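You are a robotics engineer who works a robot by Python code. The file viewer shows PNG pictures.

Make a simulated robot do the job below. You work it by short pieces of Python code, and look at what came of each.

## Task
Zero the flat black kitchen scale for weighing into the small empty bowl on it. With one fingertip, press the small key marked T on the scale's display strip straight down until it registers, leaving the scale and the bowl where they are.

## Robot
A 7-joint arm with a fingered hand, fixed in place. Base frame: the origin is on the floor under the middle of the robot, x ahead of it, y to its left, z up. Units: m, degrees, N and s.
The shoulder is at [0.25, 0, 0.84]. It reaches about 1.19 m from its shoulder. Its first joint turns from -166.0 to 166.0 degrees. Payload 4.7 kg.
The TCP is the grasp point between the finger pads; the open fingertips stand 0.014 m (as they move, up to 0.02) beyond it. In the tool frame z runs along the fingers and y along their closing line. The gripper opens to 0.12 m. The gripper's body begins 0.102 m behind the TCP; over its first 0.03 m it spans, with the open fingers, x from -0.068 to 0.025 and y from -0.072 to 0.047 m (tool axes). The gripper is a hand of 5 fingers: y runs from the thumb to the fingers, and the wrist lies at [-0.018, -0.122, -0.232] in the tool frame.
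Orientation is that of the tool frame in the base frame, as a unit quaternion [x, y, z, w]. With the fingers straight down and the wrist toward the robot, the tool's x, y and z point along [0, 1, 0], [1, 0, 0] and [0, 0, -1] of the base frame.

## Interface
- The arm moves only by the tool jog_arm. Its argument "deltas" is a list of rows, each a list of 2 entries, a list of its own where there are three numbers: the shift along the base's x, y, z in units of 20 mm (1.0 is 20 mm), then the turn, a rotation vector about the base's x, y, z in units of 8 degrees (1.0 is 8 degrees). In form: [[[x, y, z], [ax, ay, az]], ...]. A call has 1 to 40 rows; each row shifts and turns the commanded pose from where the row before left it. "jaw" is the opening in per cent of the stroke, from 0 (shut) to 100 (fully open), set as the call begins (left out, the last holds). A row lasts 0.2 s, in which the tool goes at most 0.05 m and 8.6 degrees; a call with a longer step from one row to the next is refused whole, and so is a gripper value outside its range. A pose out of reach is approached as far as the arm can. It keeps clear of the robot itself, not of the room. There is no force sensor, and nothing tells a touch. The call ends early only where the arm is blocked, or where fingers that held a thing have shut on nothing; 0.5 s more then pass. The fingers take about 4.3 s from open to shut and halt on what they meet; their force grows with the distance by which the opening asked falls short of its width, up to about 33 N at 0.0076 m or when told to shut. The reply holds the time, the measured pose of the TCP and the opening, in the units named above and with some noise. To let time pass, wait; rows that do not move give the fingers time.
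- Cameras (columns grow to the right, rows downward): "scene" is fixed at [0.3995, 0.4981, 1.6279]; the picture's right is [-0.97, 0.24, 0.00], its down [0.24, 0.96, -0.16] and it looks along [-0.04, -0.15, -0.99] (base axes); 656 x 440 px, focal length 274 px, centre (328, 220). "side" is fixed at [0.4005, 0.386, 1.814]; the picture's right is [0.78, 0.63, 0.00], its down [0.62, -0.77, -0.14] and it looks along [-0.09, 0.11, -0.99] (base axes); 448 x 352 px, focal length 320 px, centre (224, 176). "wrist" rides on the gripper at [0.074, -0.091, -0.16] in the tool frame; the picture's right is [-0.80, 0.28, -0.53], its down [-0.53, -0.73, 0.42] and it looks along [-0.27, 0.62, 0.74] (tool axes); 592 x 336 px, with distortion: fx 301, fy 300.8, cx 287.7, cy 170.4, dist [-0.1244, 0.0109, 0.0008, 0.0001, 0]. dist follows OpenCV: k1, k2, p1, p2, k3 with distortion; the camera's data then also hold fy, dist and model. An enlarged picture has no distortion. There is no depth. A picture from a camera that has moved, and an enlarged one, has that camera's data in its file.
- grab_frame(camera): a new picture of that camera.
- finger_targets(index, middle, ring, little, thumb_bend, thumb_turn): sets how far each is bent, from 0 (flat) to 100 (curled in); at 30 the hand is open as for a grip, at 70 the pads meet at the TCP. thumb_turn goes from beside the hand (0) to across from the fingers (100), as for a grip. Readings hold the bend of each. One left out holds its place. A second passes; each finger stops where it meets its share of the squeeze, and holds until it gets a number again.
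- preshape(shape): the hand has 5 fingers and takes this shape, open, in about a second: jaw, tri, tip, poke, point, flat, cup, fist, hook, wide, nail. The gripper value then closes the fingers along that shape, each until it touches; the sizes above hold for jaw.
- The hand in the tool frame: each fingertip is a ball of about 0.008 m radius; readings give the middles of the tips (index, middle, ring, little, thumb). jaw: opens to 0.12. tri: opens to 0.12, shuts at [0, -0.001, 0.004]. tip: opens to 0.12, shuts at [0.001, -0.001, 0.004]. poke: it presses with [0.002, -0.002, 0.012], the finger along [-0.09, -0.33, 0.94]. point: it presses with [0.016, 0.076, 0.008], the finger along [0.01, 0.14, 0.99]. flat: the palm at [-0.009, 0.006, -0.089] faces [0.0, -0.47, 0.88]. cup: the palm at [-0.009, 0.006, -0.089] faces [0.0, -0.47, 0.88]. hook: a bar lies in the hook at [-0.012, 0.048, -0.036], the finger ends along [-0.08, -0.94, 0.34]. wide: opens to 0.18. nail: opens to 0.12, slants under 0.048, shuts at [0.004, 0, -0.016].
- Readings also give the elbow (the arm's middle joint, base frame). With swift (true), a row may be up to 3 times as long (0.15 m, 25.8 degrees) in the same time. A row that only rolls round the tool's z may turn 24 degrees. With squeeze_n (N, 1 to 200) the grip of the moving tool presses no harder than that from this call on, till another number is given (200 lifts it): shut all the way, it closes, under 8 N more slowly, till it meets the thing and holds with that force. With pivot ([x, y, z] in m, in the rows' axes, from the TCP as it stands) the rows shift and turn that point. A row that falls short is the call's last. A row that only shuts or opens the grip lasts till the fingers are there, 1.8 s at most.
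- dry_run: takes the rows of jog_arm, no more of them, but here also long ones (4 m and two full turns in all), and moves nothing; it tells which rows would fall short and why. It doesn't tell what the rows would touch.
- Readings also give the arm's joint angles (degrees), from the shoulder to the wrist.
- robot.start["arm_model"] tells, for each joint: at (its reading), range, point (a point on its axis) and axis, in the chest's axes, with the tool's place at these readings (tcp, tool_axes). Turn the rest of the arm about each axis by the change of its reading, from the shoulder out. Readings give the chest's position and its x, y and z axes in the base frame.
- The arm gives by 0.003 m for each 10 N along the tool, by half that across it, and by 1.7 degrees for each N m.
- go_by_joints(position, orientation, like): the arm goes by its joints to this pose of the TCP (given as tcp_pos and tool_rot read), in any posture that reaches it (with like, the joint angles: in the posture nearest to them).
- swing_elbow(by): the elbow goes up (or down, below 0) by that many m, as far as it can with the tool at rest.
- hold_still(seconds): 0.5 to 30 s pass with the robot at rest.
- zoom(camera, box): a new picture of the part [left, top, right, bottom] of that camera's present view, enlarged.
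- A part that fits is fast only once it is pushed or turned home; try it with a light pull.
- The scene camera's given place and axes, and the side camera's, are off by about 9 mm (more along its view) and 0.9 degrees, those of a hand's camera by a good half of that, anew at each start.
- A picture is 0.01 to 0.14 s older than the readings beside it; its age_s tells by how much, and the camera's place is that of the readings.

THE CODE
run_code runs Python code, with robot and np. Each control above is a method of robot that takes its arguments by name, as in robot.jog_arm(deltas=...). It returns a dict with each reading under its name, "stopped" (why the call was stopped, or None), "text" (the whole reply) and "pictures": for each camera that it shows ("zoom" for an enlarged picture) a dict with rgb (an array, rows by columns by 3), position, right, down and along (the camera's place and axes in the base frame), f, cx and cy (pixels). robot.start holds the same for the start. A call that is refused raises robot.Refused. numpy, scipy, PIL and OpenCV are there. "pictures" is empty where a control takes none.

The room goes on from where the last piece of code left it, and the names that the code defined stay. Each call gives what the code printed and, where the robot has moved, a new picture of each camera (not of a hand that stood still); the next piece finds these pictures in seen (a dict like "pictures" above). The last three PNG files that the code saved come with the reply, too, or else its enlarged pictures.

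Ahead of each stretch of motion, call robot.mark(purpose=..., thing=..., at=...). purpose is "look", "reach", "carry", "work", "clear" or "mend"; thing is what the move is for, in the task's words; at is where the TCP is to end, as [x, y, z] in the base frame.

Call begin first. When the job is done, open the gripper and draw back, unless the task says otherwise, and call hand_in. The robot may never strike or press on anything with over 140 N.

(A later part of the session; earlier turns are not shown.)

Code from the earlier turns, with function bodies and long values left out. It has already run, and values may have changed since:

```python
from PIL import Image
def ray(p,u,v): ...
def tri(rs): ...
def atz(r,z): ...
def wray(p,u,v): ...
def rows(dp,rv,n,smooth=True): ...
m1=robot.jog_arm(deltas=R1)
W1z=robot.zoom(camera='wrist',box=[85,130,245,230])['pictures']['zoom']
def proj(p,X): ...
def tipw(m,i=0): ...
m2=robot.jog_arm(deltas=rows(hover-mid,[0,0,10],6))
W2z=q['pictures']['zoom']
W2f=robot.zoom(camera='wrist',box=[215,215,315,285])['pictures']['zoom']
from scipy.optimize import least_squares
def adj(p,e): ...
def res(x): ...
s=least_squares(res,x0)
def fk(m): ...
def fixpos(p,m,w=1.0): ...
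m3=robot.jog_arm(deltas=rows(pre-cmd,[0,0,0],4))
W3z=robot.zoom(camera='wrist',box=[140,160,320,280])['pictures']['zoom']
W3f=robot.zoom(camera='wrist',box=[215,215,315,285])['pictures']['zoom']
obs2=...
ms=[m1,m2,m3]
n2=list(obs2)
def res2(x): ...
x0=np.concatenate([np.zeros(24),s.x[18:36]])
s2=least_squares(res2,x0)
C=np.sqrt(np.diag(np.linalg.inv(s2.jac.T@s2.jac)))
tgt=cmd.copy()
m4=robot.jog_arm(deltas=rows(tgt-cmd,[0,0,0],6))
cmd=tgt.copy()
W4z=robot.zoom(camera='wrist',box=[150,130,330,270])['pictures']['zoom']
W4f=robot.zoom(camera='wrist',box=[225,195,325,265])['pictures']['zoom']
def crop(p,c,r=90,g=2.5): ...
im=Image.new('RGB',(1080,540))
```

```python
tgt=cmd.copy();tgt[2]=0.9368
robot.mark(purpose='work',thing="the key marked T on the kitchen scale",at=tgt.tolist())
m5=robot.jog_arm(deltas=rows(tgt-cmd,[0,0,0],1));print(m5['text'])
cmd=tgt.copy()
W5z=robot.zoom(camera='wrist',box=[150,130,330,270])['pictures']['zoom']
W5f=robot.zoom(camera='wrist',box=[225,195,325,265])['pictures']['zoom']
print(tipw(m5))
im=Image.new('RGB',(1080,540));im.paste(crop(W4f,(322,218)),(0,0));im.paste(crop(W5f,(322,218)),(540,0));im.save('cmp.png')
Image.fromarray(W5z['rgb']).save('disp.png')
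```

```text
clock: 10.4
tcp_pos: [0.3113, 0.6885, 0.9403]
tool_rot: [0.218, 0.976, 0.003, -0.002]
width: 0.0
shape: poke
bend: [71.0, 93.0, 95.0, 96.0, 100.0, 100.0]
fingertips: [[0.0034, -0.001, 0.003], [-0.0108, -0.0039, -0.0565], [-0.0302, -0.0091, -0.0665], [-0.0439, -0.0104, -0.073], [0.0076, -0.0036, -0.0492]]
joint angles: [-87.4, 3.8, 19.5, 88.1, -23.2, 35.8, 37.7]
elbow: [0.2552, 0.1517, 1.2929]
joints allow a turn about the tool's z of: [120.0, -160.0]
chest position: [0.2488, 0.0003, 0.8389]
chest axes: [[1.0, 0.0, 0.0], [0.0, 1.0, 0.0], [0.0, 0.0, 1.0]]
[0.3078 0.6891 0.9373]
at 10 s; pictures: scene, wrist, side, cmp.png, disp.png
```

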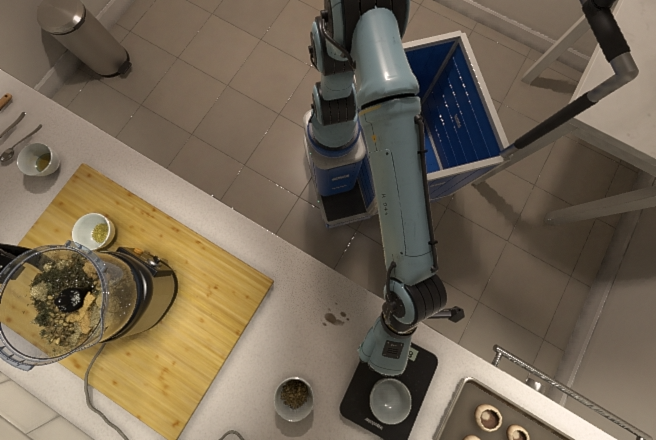

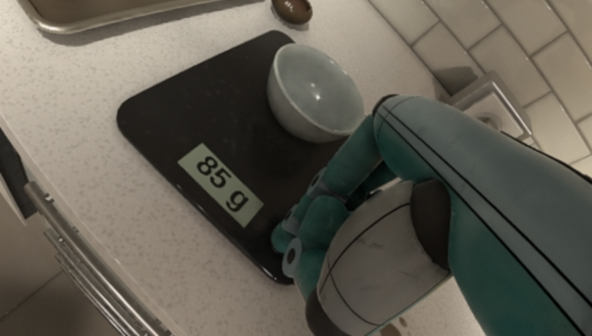

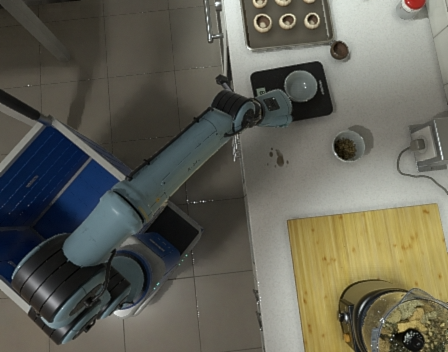

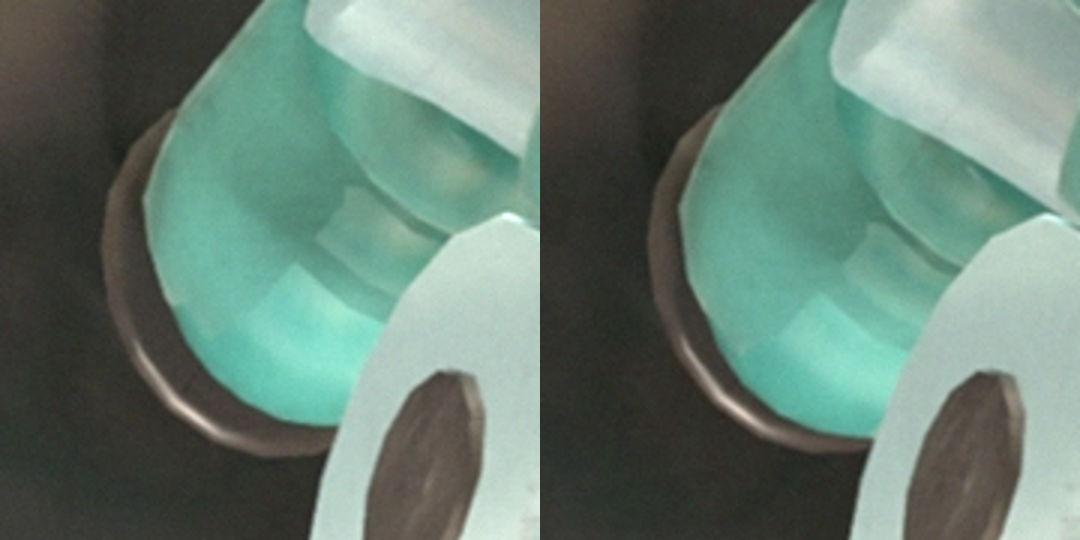

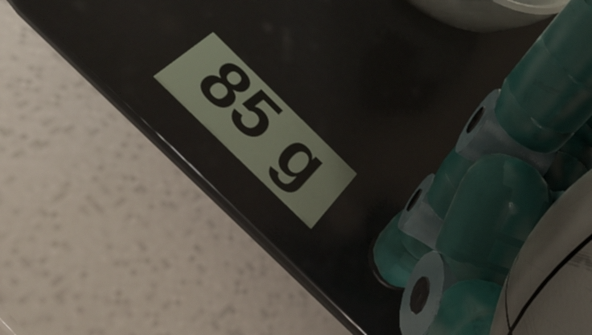

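```python
tgt=cmd.copy();tgt[2]=0.975
robot.mark(purpose='clear',thing="the key marked T on the kitchen scale",at=tgt.tolist())
m6=robot.jog_arm(deltas=rows(tgt-cmd,[0,0,0],4));print(m6['text'])
cmd=tgt.copy()
W6z=robot.zoom(camera='wrist',box=[140,160,320,290])['pictures']['zoom']
```

```text
clock: 11.8
tcp_pos: [0.3118, 0.6887, 0.9755]
tool_rot: [0.218, 0.976, 0.001, -0.001]
width: 0.0
shape: poke
bend: [71.0, 93.0, 95.0, 96.0, 100.0, 100.0]
fingertips: [[0.0022, 0.0013, 0.0041], [-0.0108, -0.0039, -0.0565], [-0.0302, -0.0091, -0.0665], [-0.0439, -0.0104, -0.073], [0.0076, -0.0036, -0.0492]]
joint angles: [-87.4, 3.9, 17.4, 85.9, -21.1, 39.8, 35.0]
elbow: [0.2547, 0.1412, 1.2934]
joints allow a turn about the tool's z of: [110.0, -150.0]
chest position: [0.2489, 0.0004, 0.8389]
chest axes: [[1.0, 0.0, -0.0001], [0.0, 1.0, -0.0001], [0.0001, 0.0001, 1.0]]
at 12 s; pictures: scene, wrist, side, 035_zoom.png
```

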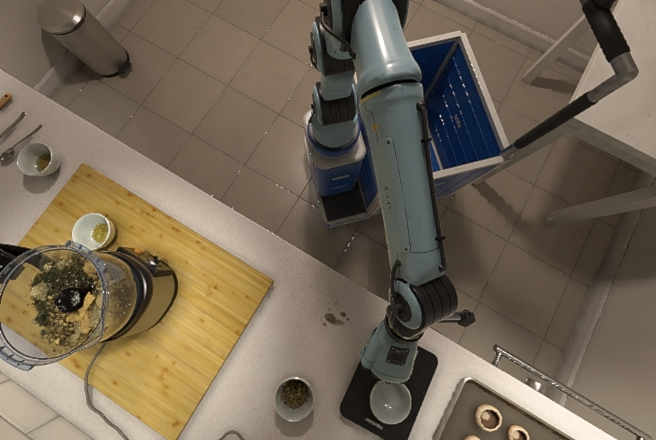

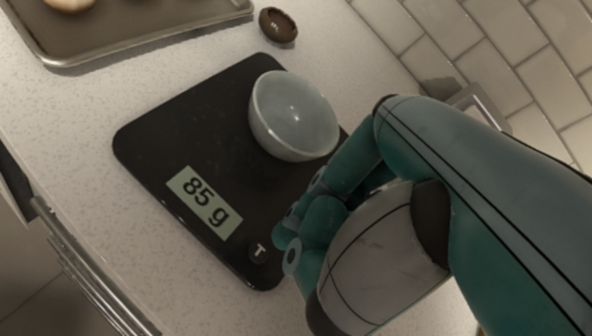

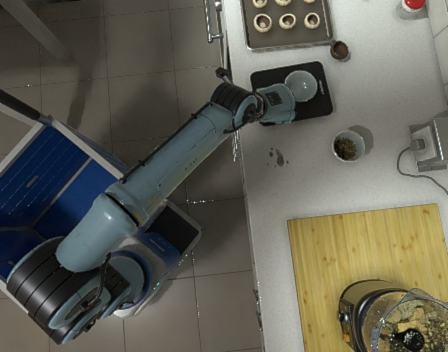

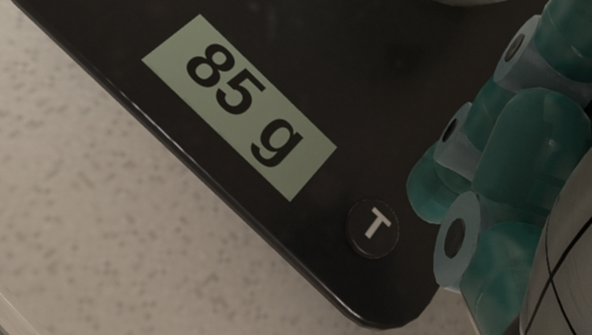

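```python
m7=robot.hold_still(seconds=2);print(m7['text'])
W7z=robot.zoom(camera='wrist',box=[140,160,320,290])['pictures']['zoom']
W7f=robot.zoom(camera='wrist',box=[215,215,315,285])['pictures']['zoom']
```

```text
clock: 13.8
tcp_pos: [0.3119, 0.6888, 0.9756]
tool_rot: [0.218, 0.976, 0.001, -0.001]
width: 0.0
shape: poke
bend: [71.0, 93.0, 95.0, 96.0, 100.0, 100.0]
fingertips: [[0.0022, 0.0013, 0.0041], [-0.0108, -0.0039, -0.0565], [-0.0302, -0.0091, -0.0665], [-0.0439, -0.0104, -0.073], [0.0076, -0.0036, -0.0492]]
joint angles: [-87.4, 3.9, 17.4, 85.9, -21.1, 39.8, 35.0]
elbow: [0.2547, 0.1412, 1.2934]
chest position: [0.2489, 0.0004, 0.8389]
chest axes: [[1.0, 0.0, -0.0001], [0.0, 1.0, -0.0002], [0.0001, 0.0002, 1.0]]
at 14 s; pictures: scene, wrist, side, 038_zoom.png, 039_zoom.png
```

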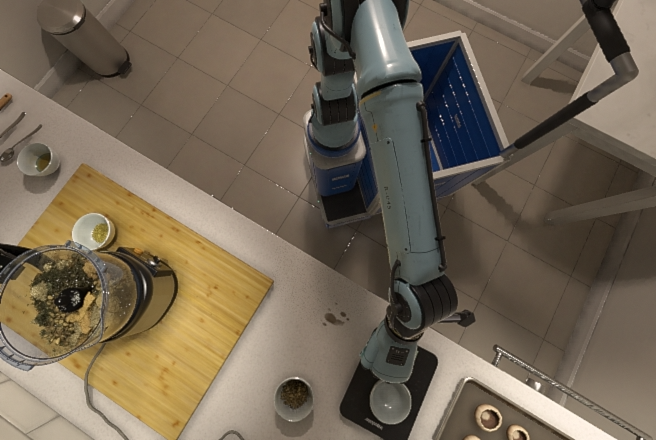

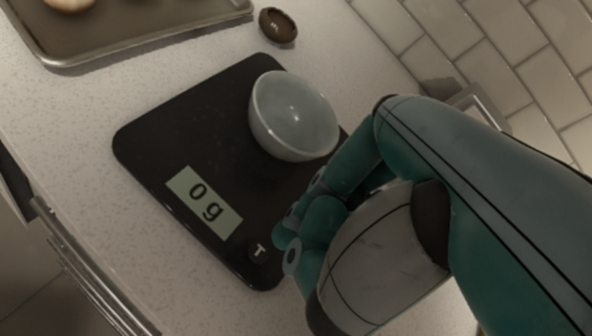

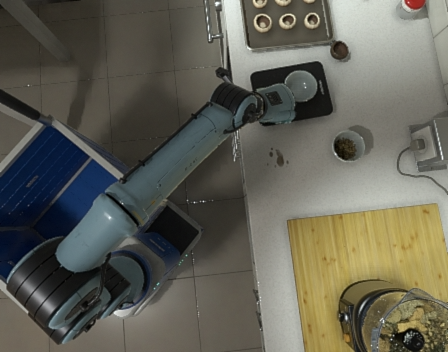

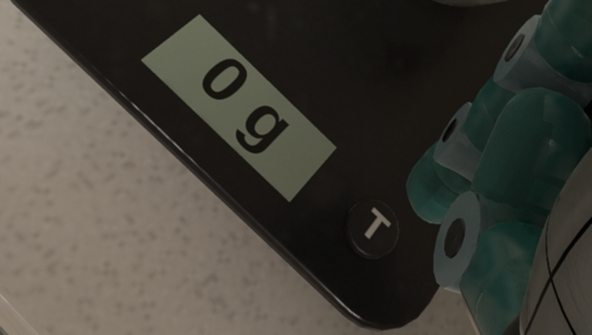

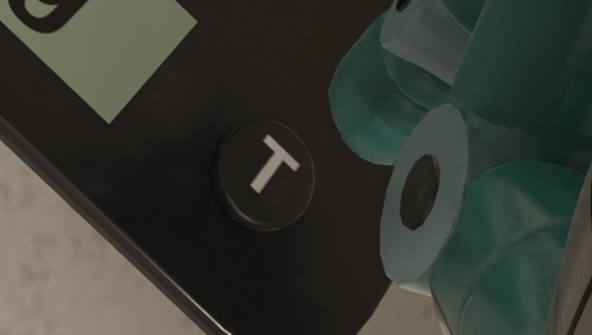

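```python
tgt=np.array([0.36,0.53,1.10])
robot.mark(purpose='clear',thing="the kitchen scale and the bowl",at=tgt.tolist())
m8=robot.jog_arm(deltas=rows(tgt-cmd,[0,0,0],8),jaw=100);print(m8['text'])
cmd=tgt.copy()
if m8['width']<0.03:
    m9=robot.preshape(shape='jaw');print(m9['text'])
e1=robot.zoom(camera='scene',box=[335,320,445,440])
e2=robot.zoom(camera='side',box=[242,52,342,132])
```

```text
clock: 15.9
tcp_pos: [0.3596, 0.5316, 1.1011]
tool_rot: [0.218, 0.976, 0.003, -0.002]
width: 0.0
shape: poke
bend: [71.0, 93.0, 95.0, 96.0, 100.0, 100.0]
fingertips: [[0.0022, 0.0013, 0.0041], [-0.0108, -0.0039, -0.0565], [-0.0302, -0.0091, -0.0665], [-0.0439, -0.0104, -0.073], [0.0076, -0.0036, -0.0492]]
joint angles: [-79.8, -13.1, 12.5, 94.6, -11.5, 50.3, 19.6]
elbow: [0.2495, -0.014, 1.32]
joints allow a turn about the tool's z of: [110.0, -130.0]
chest position: [0.2489, 0.0004, 0.8389]
chest axes: [[1.0, 0.0, -0.0001], [0.0, 1.0, -0.0001], [0.0001, 0.0001, 1.0]]
clock: 16.8
tcp_pos: [0.3598, 0.5318, 1.101]
tool_rot: [0.218, 0.976, 0.001, -0.001]
width: 0.1115
shape: jaw
bend: [32.0, 35.0, 36.0, 40.0, 32.0, 98.0]
fingertips: [[0.006, 0.0632, 0.0052], [-0.0132, 0.0605, 0.0051], [-0.0323, 0.0594, 0.0017], [-0.0506, 0.0571, -0.0173], [0.0003, -0.066, 0.0032]]
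joint angles: [-79.8, -13.0, 12.5, 94.6, -11.5, 50.3, 19.5]
elbow: [0.2475, -0.0137, 1.3204]
chest position: [0.2489, 0.0004, 0.8389]
chest axes: [[1.0, 0.0, -0.0001], [0.0, 1.0, -0.0001], [0.0001, 0.0001, 1.0]]
at 17 s; pictures: scene, wrist, side, 043_zoom.png, 044_zoom.png
```

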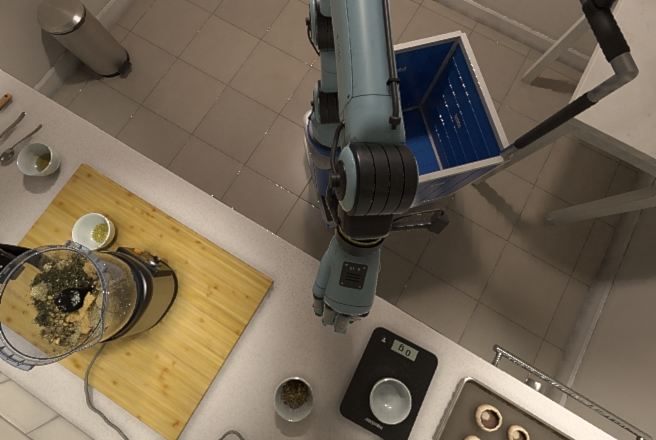

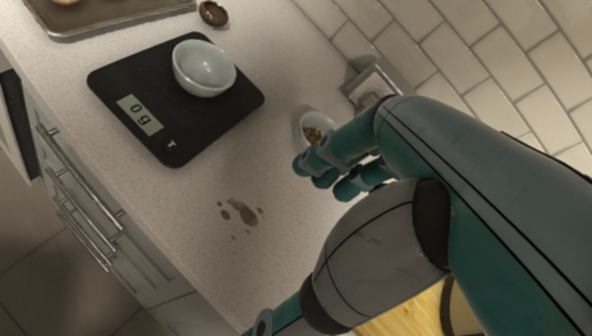

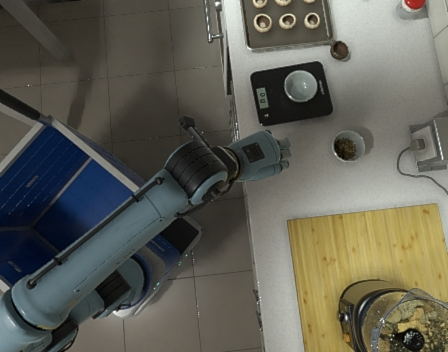

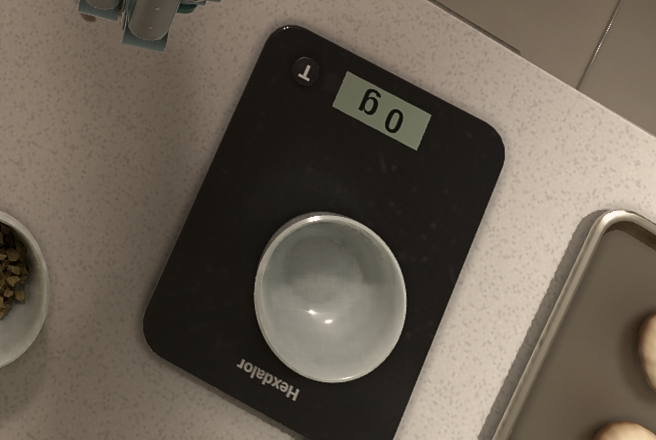

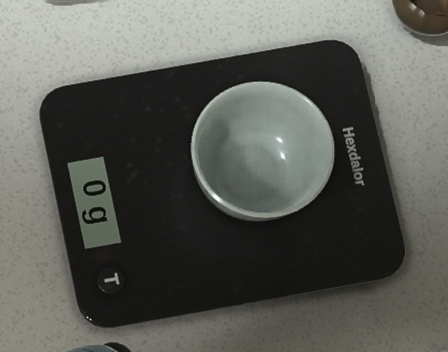

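Request:
hand_in()

```text
Handed in.
```

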